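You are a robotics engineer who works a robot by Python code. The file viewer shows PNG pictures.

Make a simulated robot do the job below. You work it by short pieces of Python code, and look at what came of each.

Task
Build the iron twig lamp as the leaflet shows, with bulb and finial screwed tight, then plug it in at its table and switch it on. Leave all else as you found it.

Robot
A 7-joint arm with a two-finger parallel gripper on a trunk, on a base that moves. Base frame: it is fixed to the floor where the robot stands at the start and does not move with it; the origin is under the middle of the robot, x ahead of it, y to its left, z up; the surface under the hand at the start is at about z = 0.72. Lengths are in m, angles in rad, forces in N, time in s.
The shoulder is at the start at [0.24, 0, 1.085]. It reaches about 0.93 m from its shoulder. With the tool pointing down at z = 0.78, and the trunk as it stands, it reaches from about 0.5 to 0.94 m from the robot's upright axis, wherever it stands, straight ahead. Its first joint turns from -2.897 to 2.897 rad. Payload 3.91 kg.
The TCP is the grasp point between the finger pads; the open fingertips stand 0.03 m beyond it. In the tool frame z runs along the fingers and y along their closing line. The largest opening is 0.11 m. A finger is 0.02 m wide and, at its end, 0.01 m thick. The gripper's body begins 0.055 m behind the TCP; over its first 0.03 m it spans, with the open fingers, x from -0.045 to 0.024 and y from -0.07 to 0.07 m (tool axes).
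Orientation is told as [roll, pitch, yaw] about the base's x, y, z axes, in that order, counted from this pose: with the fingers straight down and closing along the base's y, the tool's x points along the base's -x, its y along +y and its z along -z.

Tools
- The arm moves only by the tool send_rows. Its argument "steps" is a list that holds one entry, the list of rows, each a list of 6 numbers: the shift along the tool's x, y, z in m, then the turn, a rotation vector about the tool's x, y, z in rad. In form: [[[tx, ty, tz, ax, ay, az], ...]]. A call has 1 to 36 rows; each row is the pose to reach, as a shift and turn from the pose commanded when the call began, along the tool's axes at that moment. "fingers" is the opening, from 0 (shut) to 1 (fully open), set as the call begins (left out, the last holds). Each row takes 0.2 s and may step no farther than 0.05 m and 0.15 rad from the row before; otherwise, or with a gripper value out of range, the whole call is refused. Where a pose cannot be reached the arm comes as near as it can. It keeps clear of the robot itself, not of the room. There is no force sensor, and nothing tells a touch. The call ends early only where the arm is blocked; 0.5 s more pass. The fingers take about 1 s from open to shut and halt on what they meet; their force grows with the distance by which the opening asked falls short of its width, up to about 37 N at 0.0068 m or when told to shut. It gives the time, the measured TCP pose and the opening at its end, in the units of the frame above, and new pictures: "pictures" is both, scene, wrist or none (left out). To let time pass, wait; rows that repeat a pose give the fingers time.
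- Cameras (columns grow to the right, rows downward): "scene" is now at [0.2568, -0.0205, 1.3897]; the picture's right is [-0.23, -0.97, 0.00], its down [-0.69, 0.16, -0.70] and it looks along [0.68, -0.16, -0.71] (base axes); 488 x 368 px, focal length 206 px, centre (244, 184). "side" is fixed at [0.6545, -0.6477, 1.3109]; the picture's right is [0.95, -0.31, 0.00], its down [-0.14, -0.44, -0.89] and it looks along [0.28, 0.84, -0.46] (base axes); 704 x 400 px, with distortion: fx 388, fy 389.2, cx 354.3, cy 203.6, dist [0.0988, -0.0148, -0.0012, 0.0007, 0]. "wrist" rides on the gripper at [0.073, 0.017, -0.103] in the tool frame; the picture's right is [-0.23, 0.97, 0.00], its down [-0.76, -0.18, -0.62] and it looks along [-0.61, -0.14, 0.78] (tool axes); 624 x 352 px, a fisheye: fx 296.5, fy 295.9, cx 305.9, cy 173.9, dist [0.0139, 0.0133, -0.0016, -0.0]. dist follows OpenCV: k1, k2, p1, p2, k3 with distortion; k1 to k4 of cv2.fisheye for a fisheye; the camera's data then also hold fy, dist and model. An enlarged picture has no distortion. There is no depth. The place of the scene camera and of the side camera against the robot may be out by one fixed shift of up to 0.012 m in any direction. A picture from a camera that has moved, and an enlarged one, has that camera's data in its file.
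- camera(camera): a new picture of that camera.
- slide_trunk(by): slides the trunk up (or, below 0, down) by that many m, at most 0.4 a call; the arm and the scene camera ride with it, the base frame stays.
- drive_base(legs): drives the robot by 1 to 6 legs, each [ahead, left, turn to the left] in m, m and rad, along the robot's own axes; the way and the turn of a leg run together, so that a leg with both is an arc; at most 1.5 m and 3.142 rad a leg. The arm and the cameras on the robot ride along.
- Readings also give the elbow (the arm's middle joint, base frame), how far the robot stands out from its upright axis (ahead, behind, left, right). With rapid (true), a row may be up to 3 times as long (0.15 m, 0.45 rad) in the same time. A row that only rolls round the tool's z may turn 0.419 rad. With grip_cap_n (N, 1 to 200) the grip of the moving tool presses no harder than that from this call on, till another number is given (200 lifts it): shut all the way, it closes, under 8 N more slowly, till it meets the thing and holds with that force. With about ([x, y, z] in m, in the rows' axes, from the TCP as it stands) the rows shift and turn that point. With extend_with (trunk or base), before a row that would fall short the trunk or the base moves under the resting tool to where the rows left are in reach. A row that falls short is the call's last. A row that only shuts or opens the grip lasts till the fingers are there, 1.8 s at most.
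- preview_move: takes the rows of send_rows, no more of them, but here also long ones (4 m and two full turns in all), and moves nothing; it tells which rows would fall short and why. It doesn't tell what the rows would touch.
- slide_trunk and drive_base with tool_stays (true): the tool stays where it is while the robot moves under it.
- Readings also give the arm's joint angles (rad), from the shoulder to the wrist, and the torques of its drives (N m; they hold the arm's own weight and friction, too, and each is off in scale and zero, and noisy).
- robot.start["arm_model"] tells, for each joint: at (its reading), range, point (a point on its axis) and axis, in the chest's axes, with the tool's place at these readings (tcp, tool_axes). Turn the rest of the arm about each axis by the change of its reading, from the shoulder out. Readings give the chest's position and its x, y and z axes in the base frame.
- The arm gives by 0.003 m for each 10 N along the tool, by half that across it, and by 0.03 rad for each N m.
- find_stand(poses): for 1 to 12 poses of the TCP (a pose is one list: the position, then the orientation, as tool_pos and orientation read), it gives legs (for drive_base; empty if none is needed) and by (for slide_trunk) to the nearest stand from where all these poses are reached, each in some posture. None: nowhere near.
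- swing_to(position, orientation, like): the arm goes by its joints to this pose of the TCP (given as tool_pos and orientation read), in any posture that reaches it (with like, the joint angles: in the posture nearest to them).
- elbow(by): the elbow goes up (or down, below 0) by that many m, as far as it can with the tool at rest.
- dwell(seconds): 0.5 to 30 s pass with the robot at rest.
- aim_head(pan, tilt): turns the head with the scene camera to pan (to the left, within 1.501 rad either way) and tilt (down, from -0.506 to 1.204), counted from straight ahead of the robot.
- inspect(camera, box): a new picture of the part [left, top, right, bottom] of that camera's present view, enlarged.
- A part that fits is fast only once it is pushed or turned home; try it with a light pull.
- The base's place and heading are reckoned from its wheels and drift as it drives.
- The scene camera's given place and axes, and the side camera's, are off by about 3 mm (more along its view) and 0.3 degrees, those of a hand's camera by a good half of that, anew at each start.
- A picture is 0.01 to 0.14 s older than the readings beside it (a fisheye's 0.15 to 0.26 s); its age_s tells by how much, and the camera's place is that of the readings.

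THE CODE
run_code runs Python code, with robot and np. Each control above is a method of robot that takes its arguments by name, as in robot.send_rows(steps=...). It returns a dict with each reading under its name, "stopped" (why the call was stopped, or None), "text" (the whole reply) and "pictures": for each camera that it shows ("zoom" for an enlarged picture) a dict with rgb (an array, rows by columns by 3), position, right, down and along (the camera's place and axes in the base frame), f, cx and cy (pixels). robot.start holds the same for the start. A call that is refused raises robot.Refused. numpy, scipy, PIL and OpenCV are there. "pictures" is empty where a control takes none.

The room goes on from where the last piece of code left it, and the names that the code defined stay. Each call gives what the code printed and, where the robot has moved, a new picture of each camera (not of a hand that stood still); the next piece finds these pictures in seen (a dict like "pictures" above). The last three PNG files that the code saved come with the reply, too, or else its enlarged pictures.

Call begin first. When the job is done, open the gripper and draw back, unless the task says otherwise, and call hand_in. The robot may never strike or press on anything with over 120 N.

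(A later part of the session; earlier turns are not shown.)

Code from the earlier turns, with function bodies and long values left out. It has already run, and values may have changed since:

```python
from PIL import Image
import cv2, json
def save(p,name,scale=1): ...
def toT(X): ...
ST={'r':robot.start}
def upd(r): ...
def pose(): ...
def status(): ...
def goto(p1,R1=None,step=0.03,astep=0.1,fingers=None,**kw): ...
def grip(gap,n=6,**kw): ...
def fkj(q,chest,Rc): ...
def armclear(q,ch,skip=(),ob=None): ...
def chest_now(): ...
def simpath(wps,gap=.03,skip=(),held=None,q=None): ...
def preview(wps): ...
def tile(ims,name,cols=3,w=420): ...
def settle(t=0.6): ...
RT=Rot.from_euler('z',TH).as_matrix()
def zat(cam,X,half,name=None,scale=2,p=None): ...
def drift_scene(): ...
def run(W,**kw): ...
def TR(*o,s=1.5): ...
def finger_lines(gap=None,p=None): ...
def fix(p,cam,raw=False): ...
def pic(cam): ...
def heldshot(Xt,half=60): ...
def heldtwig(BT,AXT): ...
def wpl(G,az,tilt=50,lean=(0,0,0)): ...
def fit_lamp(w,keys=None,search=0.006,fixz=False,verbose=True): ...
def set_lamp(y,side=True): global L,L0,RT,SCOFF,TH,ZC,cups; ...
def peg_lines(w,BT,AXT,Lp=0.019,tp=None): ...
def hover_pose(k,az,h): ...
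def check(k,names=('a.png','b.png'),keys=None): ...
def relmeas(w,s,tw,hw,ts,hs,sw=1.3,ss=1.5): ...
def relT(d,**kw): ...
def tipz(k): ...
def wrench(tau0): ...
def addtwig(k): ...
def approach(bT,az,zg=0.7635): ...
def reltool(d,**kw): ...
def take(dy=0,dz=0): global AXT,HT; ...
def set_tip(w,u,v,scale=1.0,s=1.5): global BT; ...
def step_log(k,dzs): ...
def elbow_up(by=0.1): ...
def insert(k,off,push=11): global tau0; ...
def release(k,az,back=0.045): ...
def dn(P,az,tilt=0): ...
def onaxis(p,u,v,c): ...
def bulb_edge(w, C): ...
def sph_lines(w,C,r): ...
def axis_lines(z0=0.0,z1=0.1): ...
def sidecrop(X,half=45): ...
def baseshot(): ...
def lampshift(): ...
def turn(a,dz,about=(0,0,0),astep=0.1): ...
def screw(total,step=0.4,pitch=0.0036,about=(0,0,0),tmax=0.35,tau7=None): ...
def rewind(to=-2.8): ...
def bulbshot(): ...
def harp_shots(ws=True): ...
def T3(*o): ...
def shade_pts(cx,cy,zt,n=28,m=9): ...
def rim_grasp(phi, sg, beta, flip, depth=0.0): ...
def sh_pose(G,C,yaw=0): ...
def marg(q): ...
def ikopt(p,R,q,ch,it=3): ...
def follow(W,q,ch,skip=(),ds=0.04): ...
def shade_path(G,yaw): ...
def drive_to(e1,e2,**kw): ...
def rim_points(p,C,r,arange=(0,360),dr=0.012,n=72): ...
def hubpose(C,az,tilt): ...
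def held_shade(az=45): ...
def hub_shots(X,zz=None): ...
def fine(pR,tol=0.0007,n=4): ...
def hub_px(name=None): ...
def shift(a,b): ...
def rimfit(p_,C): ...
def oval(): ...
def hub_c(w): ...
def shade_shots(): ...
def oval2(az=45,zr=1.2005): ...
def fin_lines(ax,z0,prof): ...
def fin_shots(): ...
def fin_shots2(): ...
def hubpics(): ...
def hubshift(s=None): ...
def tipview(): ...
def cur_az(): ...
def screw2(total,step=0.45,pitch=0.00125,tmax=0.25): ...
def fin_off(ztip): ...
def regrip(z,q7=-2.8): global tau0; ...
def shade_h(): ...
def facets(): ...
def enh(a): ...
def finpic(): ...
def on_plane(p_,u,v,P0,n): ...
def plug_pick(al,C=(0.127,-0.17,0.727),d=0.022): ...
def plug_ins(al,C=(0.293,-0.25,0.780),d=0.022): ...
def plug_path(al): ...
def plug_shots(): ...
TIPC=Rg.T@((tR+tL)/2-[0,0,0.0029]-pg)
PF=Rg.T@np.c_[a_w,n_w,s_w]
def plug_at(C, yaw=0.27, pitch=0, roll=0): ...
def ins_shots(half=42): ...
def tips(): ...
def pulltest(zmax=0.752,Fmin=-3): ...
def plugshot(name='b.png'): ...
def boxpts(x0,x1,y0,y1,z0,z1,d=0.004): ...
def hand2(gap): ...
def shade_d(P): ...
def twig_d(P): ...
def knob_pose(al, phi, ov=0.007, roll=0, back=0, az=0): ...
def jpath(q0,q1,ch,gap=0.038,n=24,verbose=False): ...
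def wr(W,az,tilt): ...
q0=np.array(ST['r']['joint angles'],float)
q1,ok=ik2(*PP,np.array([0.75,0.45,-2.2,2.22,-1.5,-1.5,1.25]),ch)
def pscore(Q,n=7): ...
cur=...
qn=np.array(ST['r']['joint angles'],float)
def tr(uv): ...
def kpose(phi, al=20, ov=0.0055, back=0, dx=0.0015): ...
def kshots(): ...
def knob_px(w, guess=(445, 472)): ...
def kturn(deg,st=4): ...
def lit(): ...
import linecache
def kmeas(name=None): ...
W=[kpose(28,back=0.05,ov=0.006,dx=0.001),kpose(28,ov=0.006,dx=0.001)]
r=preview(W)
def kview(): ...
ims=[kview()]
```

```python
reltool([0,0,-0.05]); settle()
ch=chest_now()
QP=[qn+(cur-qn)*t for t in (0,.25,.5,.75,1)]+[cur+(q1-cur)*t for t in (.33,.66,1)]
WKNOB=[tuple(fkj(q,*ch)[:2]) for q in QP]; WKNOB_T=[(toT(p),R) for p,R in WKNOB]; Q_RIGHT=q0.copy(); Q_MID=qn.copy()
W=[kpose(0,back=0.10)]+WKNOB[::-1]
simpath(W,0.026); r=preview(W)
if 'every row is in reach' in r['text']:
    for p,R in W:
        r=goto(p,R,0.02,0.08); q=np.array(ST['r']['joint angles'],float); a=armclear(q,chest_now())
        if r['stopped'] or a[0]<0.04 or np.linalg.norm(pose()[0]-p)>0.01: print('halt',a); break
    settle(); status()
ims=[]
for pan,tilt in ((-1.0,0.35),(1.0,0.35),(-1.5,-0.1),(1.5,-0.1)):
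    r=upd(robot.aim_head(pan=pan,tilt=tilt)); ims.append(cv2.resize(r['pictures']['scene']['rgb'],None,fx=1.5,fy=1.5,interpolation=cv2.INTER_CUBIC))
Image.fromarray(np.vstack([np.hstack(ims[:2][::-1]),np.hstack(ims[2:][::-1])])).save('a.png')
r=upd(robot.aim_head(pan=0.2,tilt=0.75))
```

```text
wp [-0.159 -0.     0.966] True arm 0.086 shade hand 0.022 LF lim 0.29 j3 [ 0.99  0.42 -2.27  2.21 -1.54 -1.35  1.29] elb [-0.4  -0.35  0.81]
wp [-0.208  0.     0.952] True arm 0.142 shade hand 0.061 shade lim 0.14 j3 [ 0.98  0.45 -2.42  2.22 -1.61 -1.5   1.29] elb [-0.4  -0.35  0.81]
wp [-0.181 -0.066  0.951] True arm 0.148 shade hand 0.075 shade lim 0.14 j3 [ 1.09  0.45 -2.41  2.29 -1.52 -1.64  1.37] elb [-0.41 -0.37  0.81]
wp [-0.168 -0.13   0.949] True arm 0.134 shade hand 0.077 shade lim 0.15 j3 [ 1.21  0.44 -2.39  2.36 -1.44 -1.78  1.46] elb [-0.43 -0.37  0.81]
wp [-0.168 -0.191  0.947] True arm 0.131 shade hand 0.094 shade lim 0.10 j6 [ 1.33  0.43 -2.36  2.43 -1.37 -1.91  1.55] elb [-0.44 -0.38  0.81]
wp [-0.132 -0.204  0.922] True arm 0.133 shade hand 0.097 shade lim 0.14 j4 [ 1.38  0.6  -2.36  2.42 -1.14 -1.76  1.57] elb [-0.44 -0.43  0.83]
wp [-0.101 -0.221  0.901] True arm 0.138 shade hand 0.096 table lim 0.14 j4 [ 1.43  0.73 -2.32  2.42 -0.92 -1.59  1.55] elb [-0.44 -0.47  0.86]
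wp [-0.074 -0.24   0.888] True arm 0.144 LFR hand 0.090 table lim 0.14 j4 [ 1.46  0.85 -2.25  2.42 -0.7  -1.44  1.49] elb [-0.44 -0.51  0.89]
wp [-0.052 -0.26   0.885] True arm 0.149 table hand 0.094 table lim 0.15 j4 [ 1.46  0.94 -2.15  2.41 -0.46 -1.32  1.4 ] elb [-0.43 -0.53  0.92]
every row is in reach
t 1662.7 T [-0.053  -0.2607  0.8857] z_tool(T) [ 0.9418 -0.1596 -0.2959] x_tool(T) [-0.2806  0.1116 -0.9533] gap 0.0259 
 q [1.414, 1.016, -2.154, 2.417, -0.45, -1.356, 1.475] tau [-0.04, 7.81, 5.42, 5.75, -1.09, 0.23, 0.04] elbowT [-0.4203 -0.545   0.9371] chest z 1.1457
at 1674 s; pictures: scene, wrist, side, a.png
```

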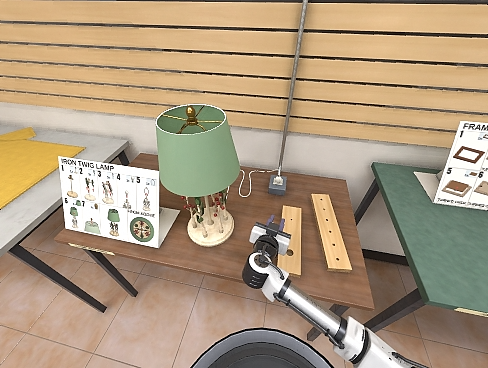

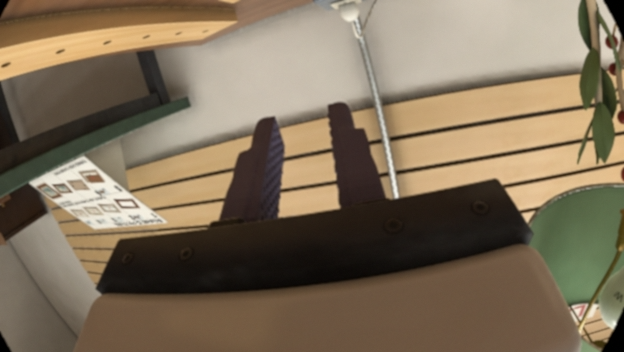

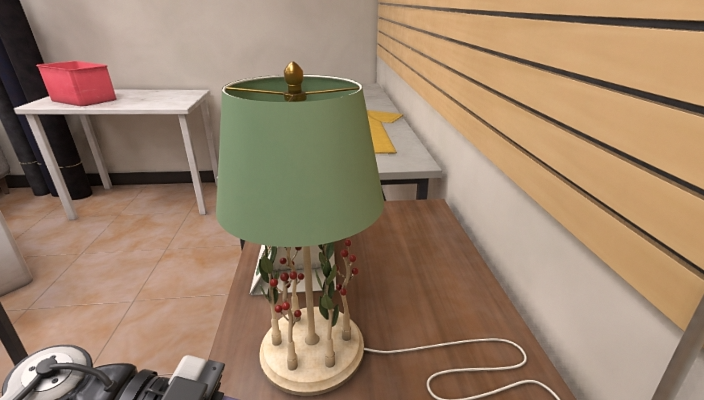

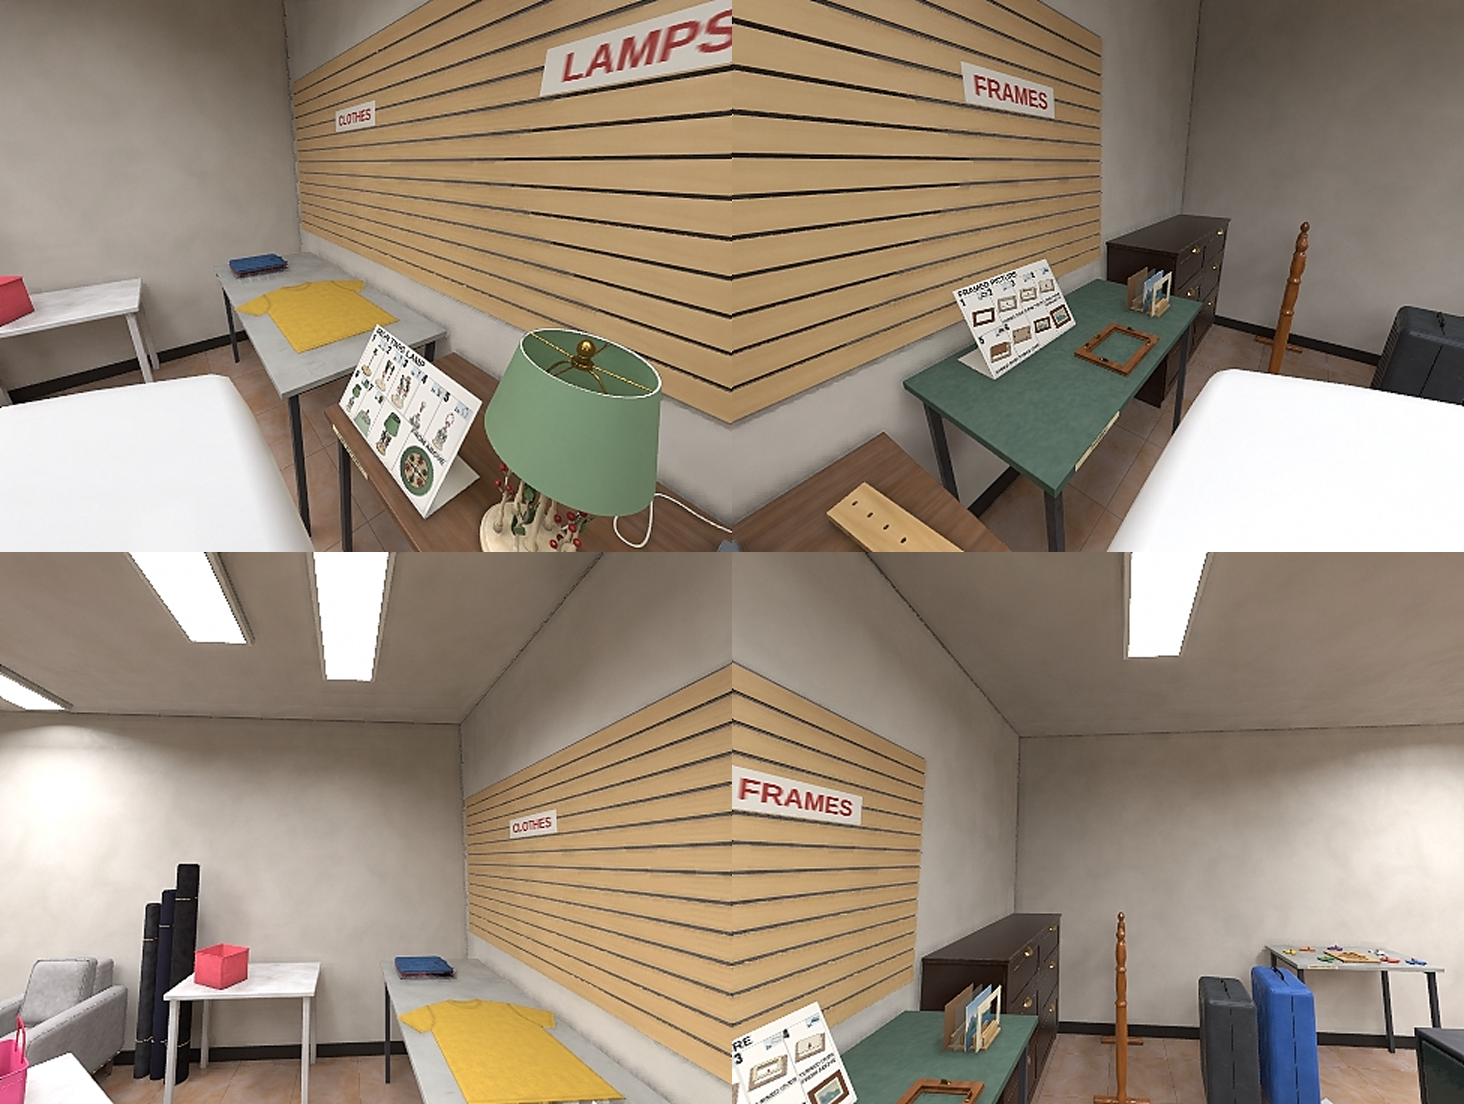

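```python
Wm=[tuple(fkj(Q_MID+(Q_RIGHT-Q_MID)*t,*chest_now())[:2]) for t in (0.5,1)]
W=Wm+[dn([-0.12,-0.45,0.98],-20,40),dn([-0.33,-0.72,1.05],-70,35),dn([-0.55,-0.85,1.10],-125,35),dn([-0.66,-0.85,1.12],-180,40)]
simpath(W,0.026); r=preview(W)
```

```text
wp [-0.024 -0.287  0.907] True arm 0.147 shade hand 0.109 table lim 0.14 j4 [ 1.39  1.2  -1.92  2.4   0.07 -1.24  1.29] elb [-0.4  -0.58  1.  ]
wp [-0.017 -0.283  0.961] True arm 0.129 shade hand 0.098 shade lim 0.15 j4 [ 1.31  1.35 -1.66  2.4   0.56 -1.29  1.18] elb [-0.37 -0.59  1.06]
wp [-0.12 -0.45  0.98] True arm 0.145 shade hand 0.115 shade lim 0.06 j4 [ 1.79  1.44 -1.56  2.51  0.89 -1.35  1.11] elb [-0.54 -0.61  1.1 ]
wp [-0.33 -0.72  1.05] True arm 0.268 green hand 0.172 green lim 0.04 j4 [ 2.34  1.53 -1.34  2.23  1.14 -1.5   1.1 ] elb [-0.72 -0.54  1.14]
wp [-0.55 -0.85  1.1 ] True arm 0.304 green hand 0.228 green lim 0.26 j6 [ 2.44  1.64 -1.32  1.77  1.07 -1.75  1.42] elb [-0.74 -0.52  1.18]
wp [-0.66 -0.85  1.12] True arm 0.387 shade hand 0.355 table lim -0.12 j6 [ 2.32  1.71 -1.39  1.35  1.01 -2.13  1.95] elb [-0.71 -0.55  1.2 ]
would fall short: row 4, 5, 6 (row 4: the arm would meet the robot's body; short by 0.053 m and 0.122 rad; another posture of the arm reaches the last pose; with extend_with the robot looks for a place from which the rows are in reach)
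at 1674 s; pictures: scene, wrist, side
```

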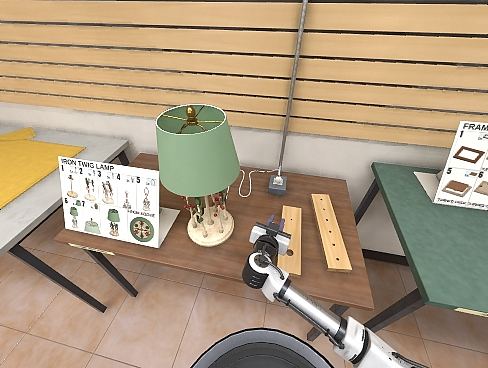

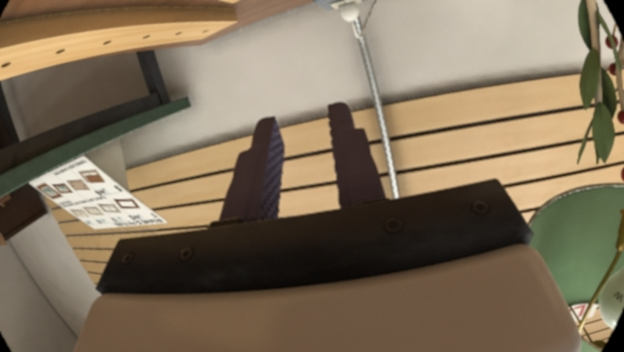

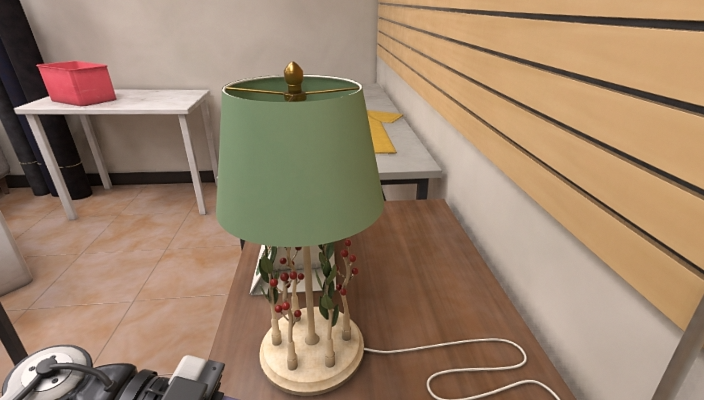

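```python
W=Wm+[dn([-0.08,-0.45,1.0],-15,35),dn([-0.17,-0.75,1.08],-60,22),dn([-0.30,-0.93,1.10],-120,22),dn([-0.395,-0.92,1.105],-175,42)]
simpath(W,0.026); r=preview(W)
if 'every row is in reach' in r['text']:
    WLOOK=W
    for p,R in W:
        r=goto(p,R,0.03,0.1); q=np.array(ST['r']['joint angles'],float); a=armclear(q,chest_now())
        if r['stopped'] or a[0]<0.05 or np.linalg.norm(pose()[0]-p)>0.01: print('halt',a); break
    settle(); status(); w=pic('wrist'); Image.fromarray(w['rgb'][::-1,::-1]).resize((1248,704),Image.LANCZOS).save('a.png')
```

```text
wp [-0.024 -0.287  0.907] True arm 0.147 shade hand 0.109 table lim 0.14 j4 [ 1.39  1.2  -1.92  2.4   0.07 -1.24  1.29] elb [-0.4  -0.58  1.  ]
wp [-0.017 -0.283  0.961] True arm 0.129 shade hand 0.098 shade lim 0.15 j4 [ 1.31  1.35 -1.66  2.4   0.56 -1.29  1.18] elb [-0.37 -0.59  1.06]
wp [-0.08 -0.45  1.  ] True arm 0.144 shade hand 0.114 shade lim 0.15 j4 [ 1.67  1.49 -1.47  2.35  1.09 -1.34  0.98] elb [-0.49 -0.62  1.12]
wp [-0.17 -0.75  1.08] True arm 0.274 green hand 0.183 green lim 0.23 j4 [ 1.83  1.65 -1.32  1.7   1.38 -1.57  0.91] elb [-0.55 -0.61  1.18]
wp [-0.3  -0.93  1.1 ] True arm 0.299 green hand 0.212 green lim 0.30 j6 [ 1.72  1.74 -1.42  1.01  1.25 -1.71  1.34] elb [-0.51 -0.61  1.21]
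wp [-0.395 -0.92   1.105] True arm 0.336 green hand 0.286 green lim -0.05 j6 [ 1.58  1.76 -1.63  0.7   1.07 -2.05  1.98] elb [-0.46 -0.61  1.21]
every row is in reach
t 1686.8 T [-0.3945 -0.9204  1.1049] z_tool(T) [-0.667  -0.0531 -0.7432] x_tool(T) [ 0.7404  0.0646 -0.6691] gap 0.0259 
 q [1.578, 1.792, -1.745, 0.702, 1.194, -2.012, 2.007] tau [-0.28, 22.69, 4.24, -1.95, -0.63, -0.26, 0.03] elbowT [-0.462  -0.6113  1.2258] chest z 1.1544
at 1687 s; pictures: scene, wrist, side, a.png
```

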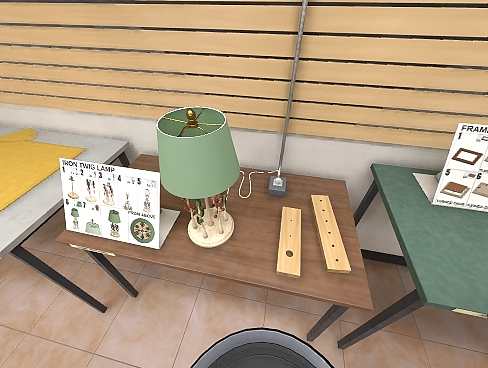

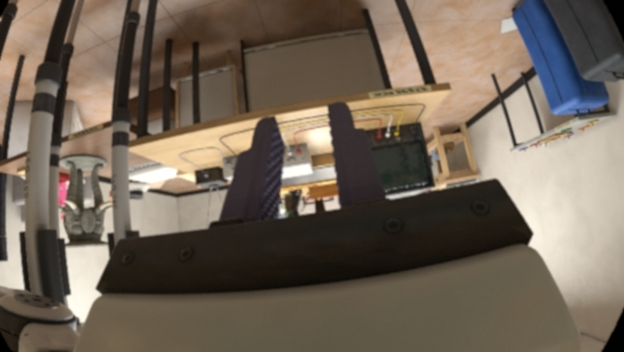

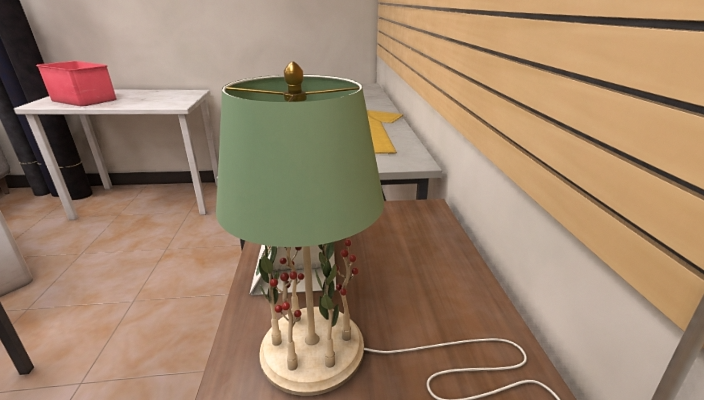

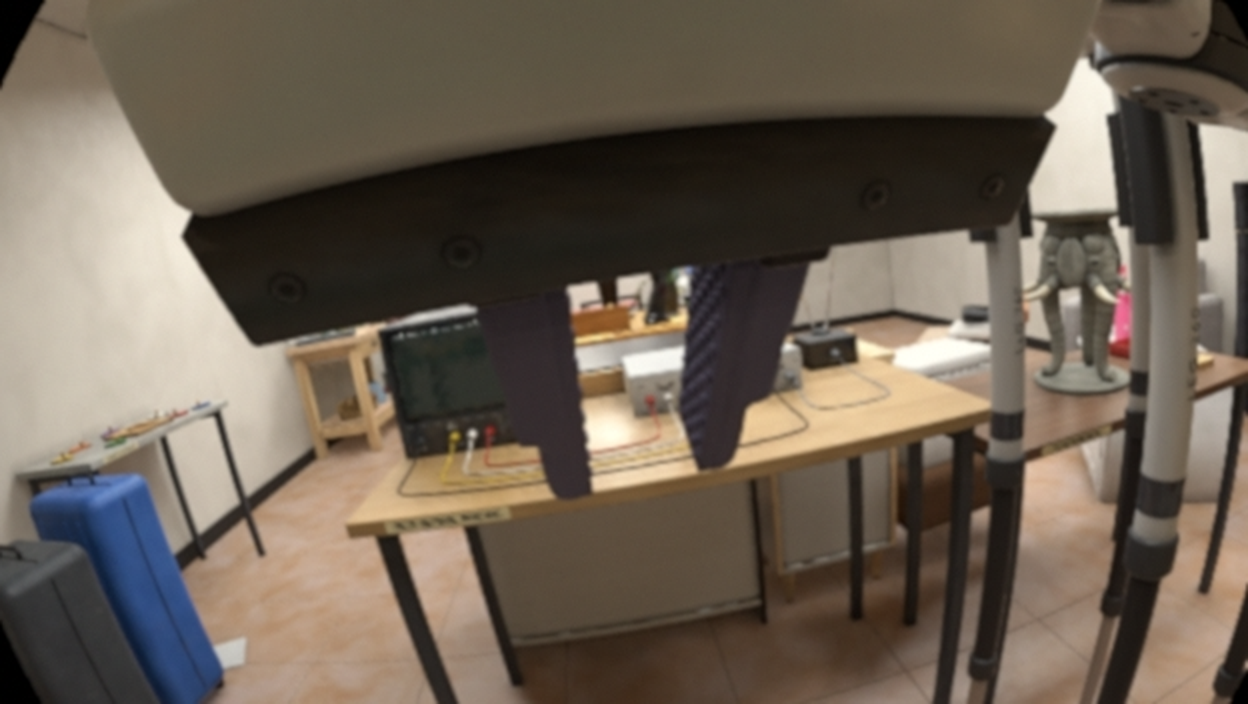

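```python
grip(0.11,6); settle()
def flipz(box,name):
    z=robot.inspect(camera='wrist',box=box)['pictures']['zoom']; im=z['rgb'][::-1,::-1]; Image.fromarray(im).resize((int(im.shape[1]*1.6),int(im.shape[0]*1.6)),Image.LANCZOS).save(name); return z
flipz([0,0,260,260],'a.png'); flipz([180,40,440,230],'b.png')
grip(0.042,6)
for p,R in WLOOK[::-1][1:5]:
    r=goto(p,R,0.03,0.1); q=np.array(ST['r']['joint angles'],float); a=armclear(q,chest_now())
    if r['stopped'] or a[0]<0.05 or np.linalg.norm(pose()[0]-p)>0.01: print('halt',a); break
settle(); status()
```

```text
goto off by 0.004613921846929519 0.007537849079972352 time: 1706.3
tool_pos: [0.6613, -0.3811, 0.9569]
orientation: [-0.006, -0.868, -0.247]
finger_gap: 0.042
joint angles: [1.309, 1.36, -1.745, 2.379, 0.494, -1.248, 1.23]
joint torques: [0.15, 11.14, 7.47, 1.96, -0.88, 0.43, 0.02]
elbow: [0.2486, -0.5899, 1.0877]
joints allow a turn about the tool's z of: [2.793, -5.061]
trunk travel left (down, up): [-0.684, -0.001]
robot x, y, heading: [-0.0324, -
t 1706.9 T [-0.0164 -0.2856  0.9571] z_tool(T) [ 0.7629 -0.0124 -0.6463] x_tool(T) [-0.6463  0.0055 -0.763 ] gap 0.042 
 q [1.309, 1.36, -1.744, 2.379, 0.494, -1.248, 1.23] tau [-0.05, 11.67, 8.09, 1.91, -0.83, 0.33, 0.01] elbowT [-0.3681 -0.5859  1.0877] chest z 1.1685
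at 1707 s; pictures: scene, wrist, side, a.png, b.png
```

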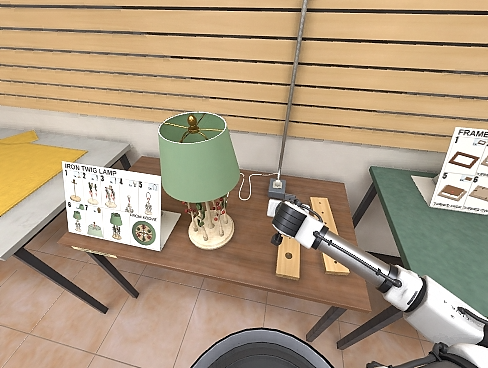

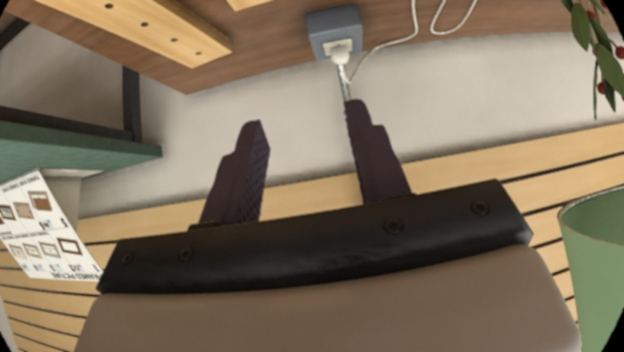

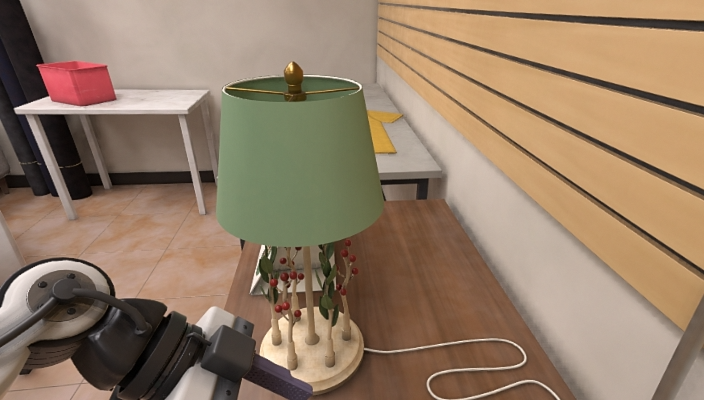

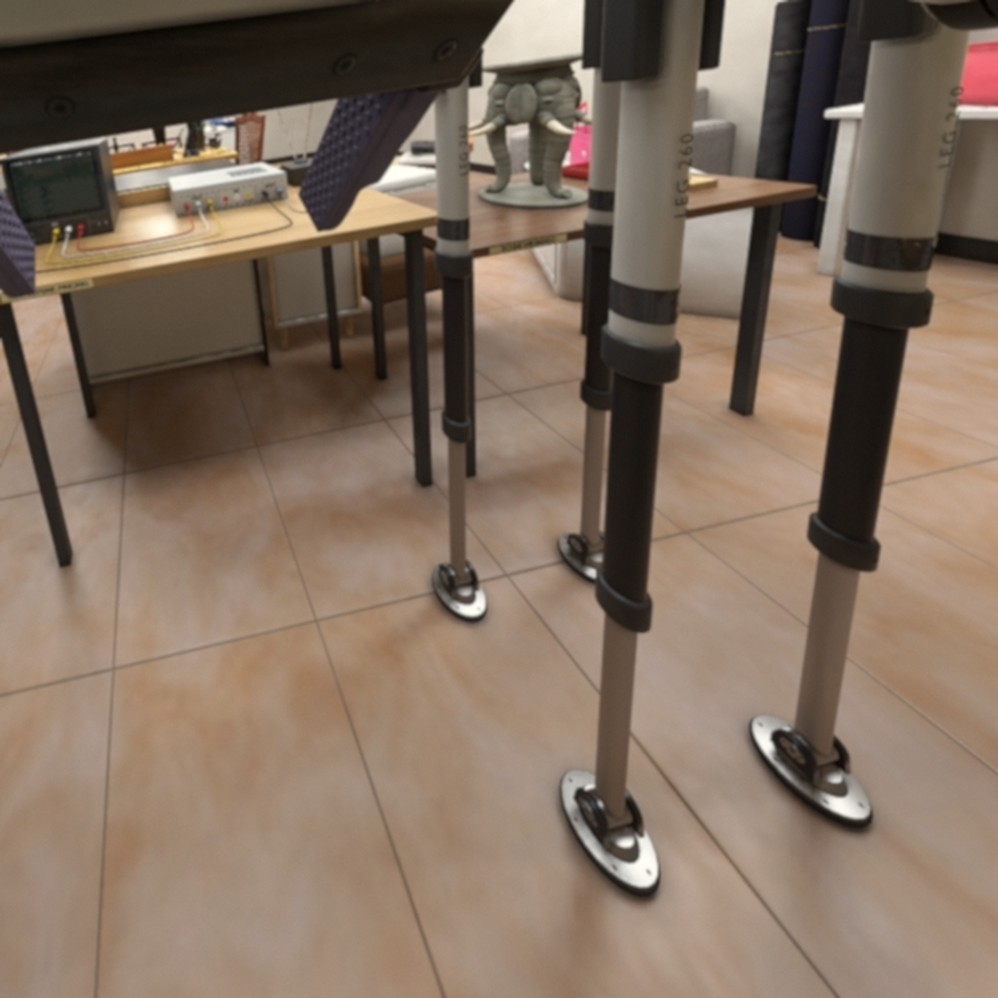

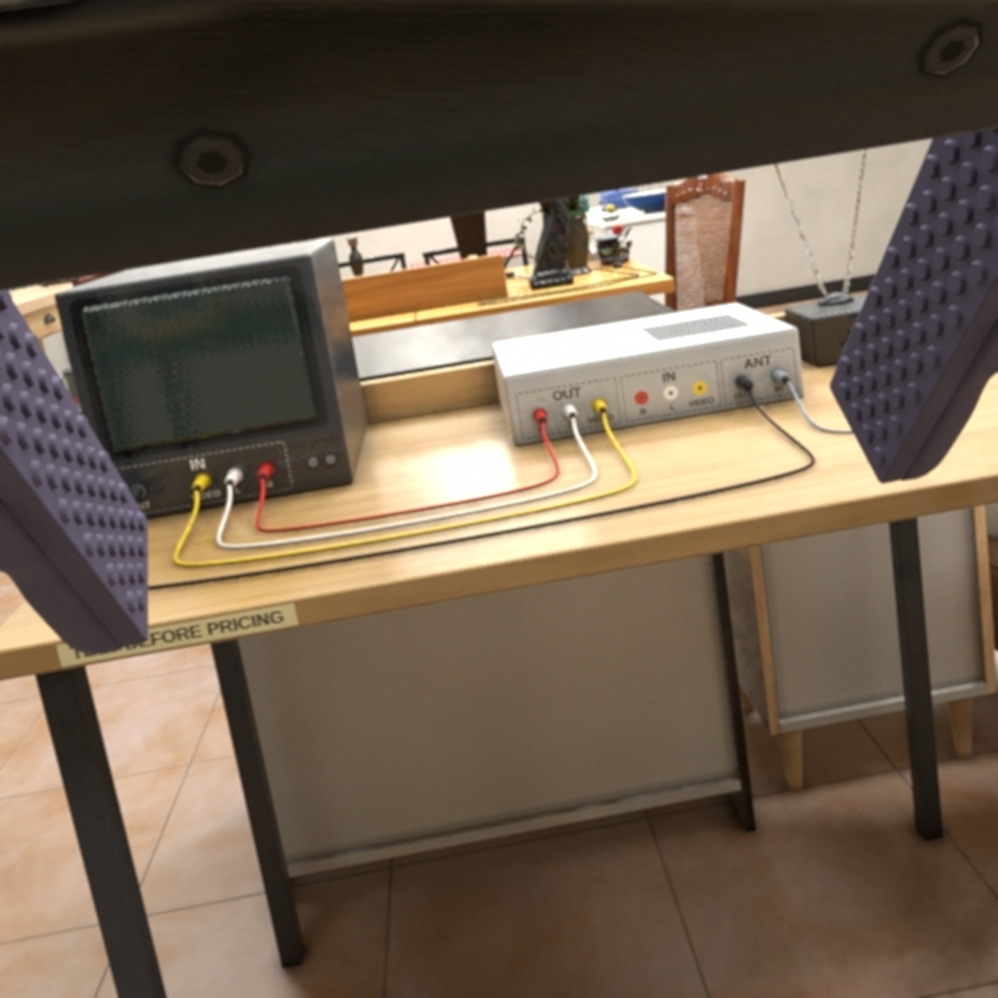

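```python
elbow_up(0.13)
r=upd(robot.slide_trunk(by=-0.07)); settle(); status()
drive_to(-0.618,-0.289)
PGRIP=plug_at([0.2965,-0.2492,0.7555],pitch=0.5)
W=[(PGRIP[0]-PGRIP[1][:,2]*0.09+[0,0,0.01],PGRIP[1]),(PGRIP[0]-PGRIP[1][:,2]*0.04,PGRIP[1]),PGRIP]
simpath(W,0.04); r=preview(W)
if 'every row is in reach' in r['text']:
    grip(0.04,3); run(W[:2],step=0.015); w2=plugshot('a.png')
```

```text
t 1708.8 T [-0.0164 -0.2857  0.9571] z_tool(T) [ 0.7636 -0.012  -0.6456] x_tool(T) [-0.6456  0.0067 -0.7637] gap 0.042 
 q [1.223, 1.716, -1.88, 2.381, 0.511, -1.073, 1.573] tau [-0.39, 12.63, 7.23, 0.39, -0.76, 0.02, -0.07] elbowT [-0.3408 -0.5815  1.2054] chest z 1.165
arm clear 0.130 shade
t 1710.8 T [-0.0155 -0.285   0.8892] z_tool(T) [ 0.7643 -0.0114 -0.6448] x_tool(T) [-0.6448  0.0054 -0.7643] gap 0.042 
 q [1.22, 1.707, -1.89, 2.377, 0.497, -1.073, 1.576] tau [-0.16, 12.63, 7.35, 0.41, -0.86, 0.04, 0.04] elbowT [-0.337  -0.5817  1.1373] chest z 1.101
None robot at [-0.621  -0.2879  0.    ] 0.007565006385355982
t 1713.1 T [ 0.1002 -0.3117  0.8878] z_tool(T) [ 0.7642 -0.0147 -0.6448] x_tool(T) [-0.6448  0.0074 -0.7643] gap 0.042 
 q [1.222, 1.707, -1.89, 2.377, 0.497, -1.073, 1.574] tau [-0.04, 12.24, 7.76, 0.35, -0.78, 0.09, 0.02] elbowT [-0.2215 -0.6076  1.1397] chest z 1.1009
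wp [ 0.205 -0.249  0.867] True arm 0.067 shade hand 0.086 outlet lim 0.23 j4 [ 0.91  1.63 -1.88  2.03  0.56 -1.04  1.53] elb [-0.13 -0.54  1.11]
wp [ 0.243 -0.249  0.825] True arm 0.074 shade hand 0.037 outlet lim 0.56 j2 [ 0.83  1.56 -1.93  1.85  0.51 -0.96  1.51] elb [-0.11 -0.53  1.08]
wp [ 0.273 -0.249  0.799] True arm 0.080 outlet hand 0.011 outlet lim 0.61 j3 [ 0.77  1.51 -1.95  1.71  0.5  -0.89  1.49] elb [-0.1  -0.51  1.07]
every row is in reach
t 1719.4 T [ 0.242  -0.2484  0.825 ] z_tool(T) [ 0.7623  0.012  -0.6471] x_tool(T) [-0.6471 -0.0042 -0.7624] gap 0.0401 
 q [0.841, 1.581, -1.925, 1.874, 0.534, -0.955, 1.51] tau [-0.23, 15.99, 8.6, 0.31, -0.77, 0.11, 0.03] elbowT [-0.1119 -0.53    1.0818] chest z 1.0913
arm clear 0.092 shade
at 1719 s; pictures: scene, wrist, side, a.png
```

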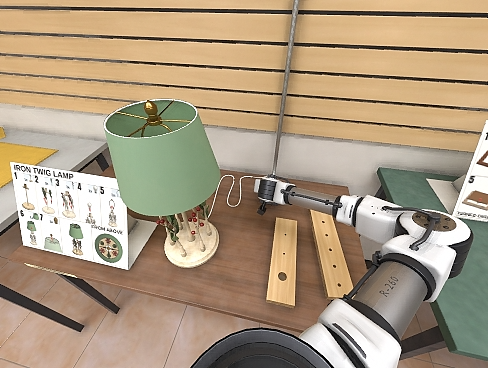

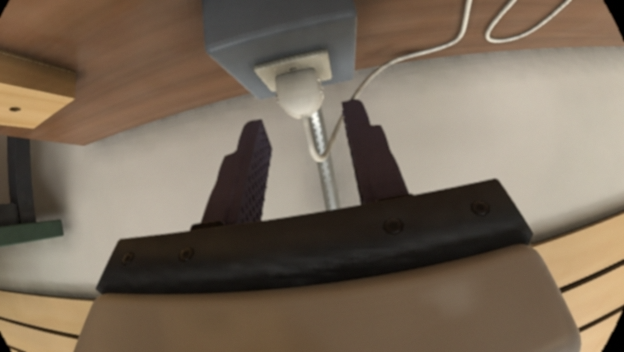

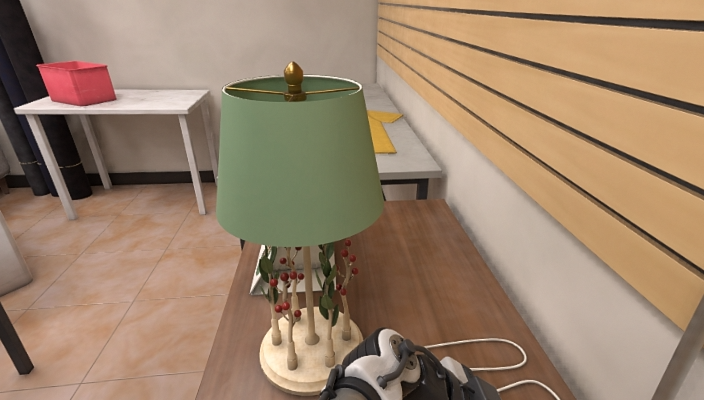

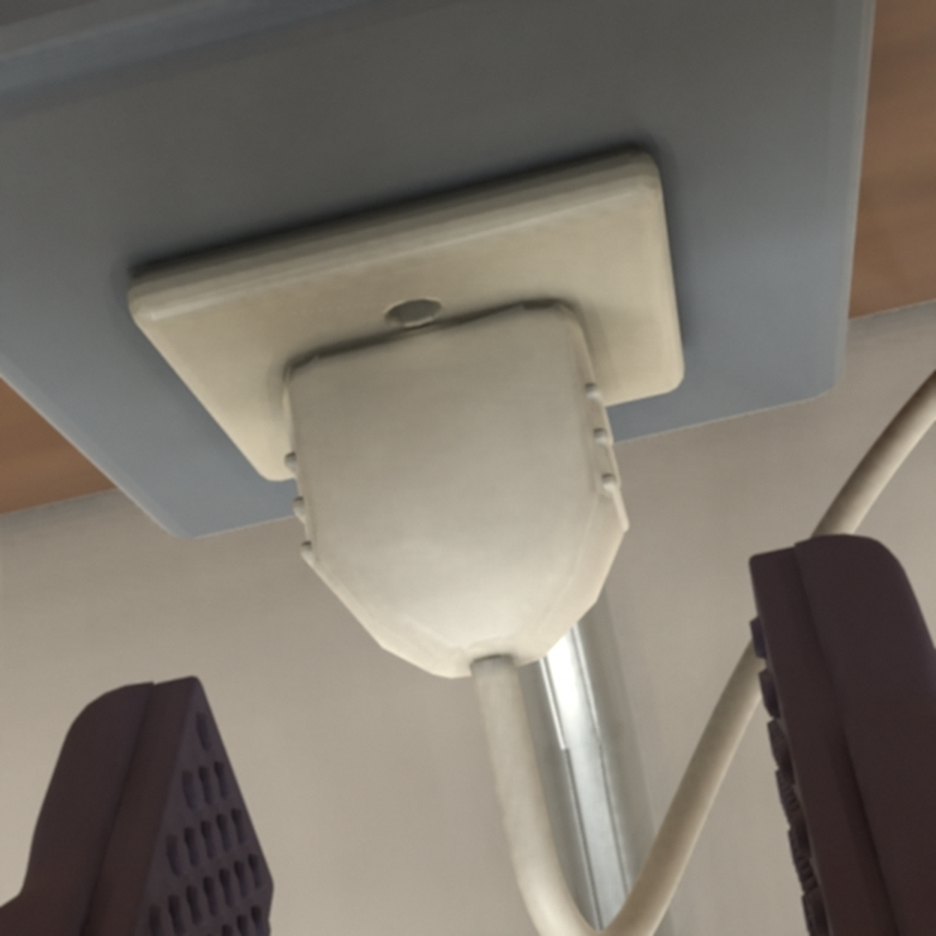

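```python
run([PGRIP],step=0.008); print(tips())
def plugshot2(name='a.png'):
    p,R=pose(); w=zat('wrist',p+R@(TIPC)+R@PF[:,0]*-0.024+RT@np.array([-0.007,0,0]),62); save(w,name,1.5); return w
w2=plugshot2()
```

```text
t 1721.7 T [ 0.2728 -0.2502  0.7985] z_tool(T) [ 0.763  -0.0002 -0.6463] x_tool(T) [-0.6463 -0.0049 -0.763 ] gap 0.0401 
 q [0.773, 1.545, -1.948, 1.733, 0.527, -0.901, 1.492] tau [-0.42, 16.71, 8.71, -0.09, -0.73, 0.08, 0.03] elbowT [-0.0973 -0.5089  1.0636] chest z 1.0874
arm clear 0.081 outlet
[ 0.2959 -0.2508  0.755 ]
at 1722 s; pictures: scene, wrist, side, a.png
```

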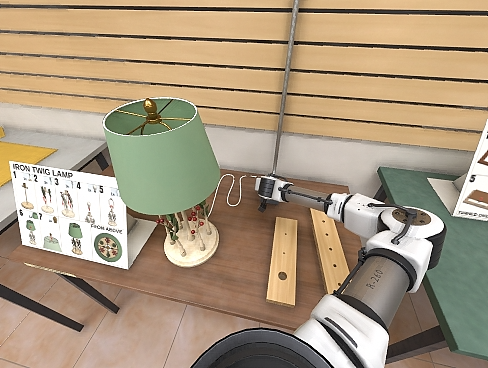

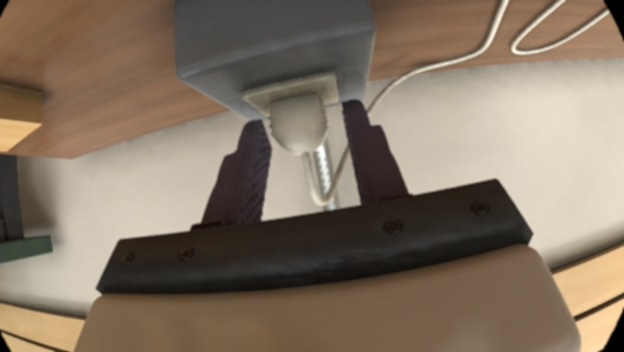

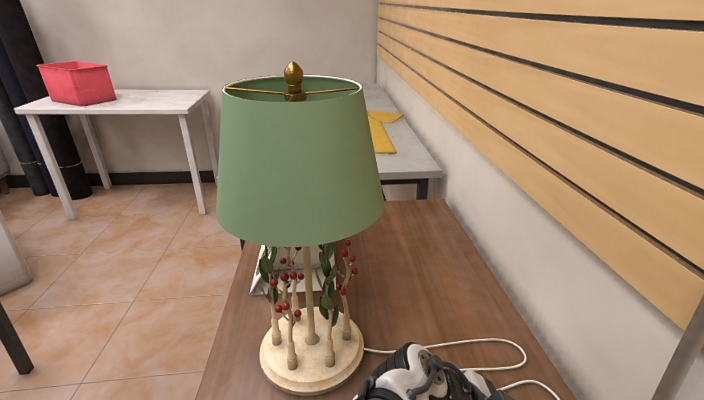

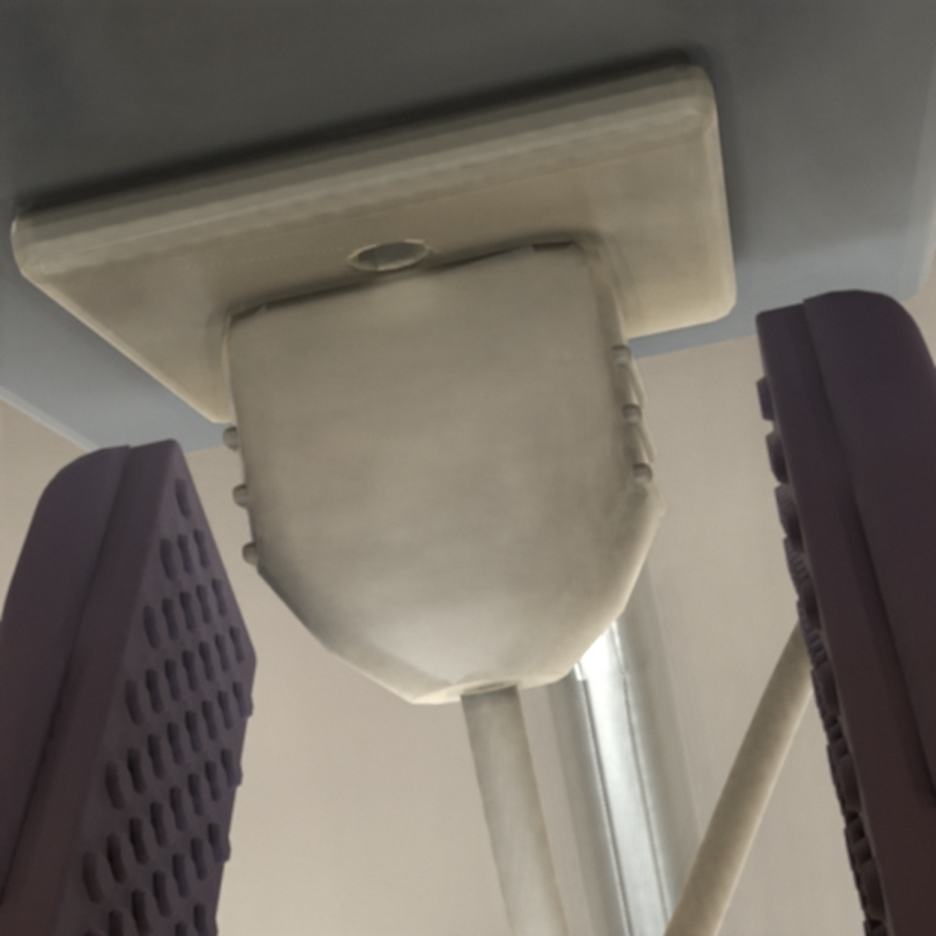

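```python
relT([0,-0.0017,0.0003]); w2=plugshot2('a.png')
tau0=np.array(ST['r']['joint torques'])
grip(0.0,8,grip_cap_n=6); settle(); grip(0.0,4,grip_cap_n=200); settle(); print(ST['r']['finger_gap'],tips(),wrench(tau0))
w2=plugshot2('b.png'); z0=tips()[2]; dz=0
for i in range(8):
    relT([0,0,-0.003]); dz+=0.003; F=wrench(tau0); print(round(dz,4),tips(), F, ST['r']['stopped'])
    if F[2]>28 or tips()[2]<z0-0.003: break
w2=plugshot2('c.png')
```

```text
0.0259 [ 0.2953 -0.2519  0.7552] [ 1.3115  0.696  -0.7082]
0.003 [ 0.2952 -0.2519  0.7552] [3.0083 0.7344 2.124 ] None
0.006 [ 0.2953 -0.2519  0.7552] [1.5938 0.7483 8.4275] None
0.009 [ 0.2954 -0.2518  0.7552] [-1.1121  1.4505 13.2487] None
0.012 [ 0.2955 -0.2518  0.7551] [-1.2971  0.8176 18.4894] None
0.015 [ 0.2958 -0.2517  0.7551] [ 0.8466  1.6616 23.904 ] None
0.018 [ 0.295  -0.2501  0.7553] [ 0.8442 -0.0424 28.5059] None
at 1734 s; pictures: scene, wrist, side, a.png, b.png, c.png
```

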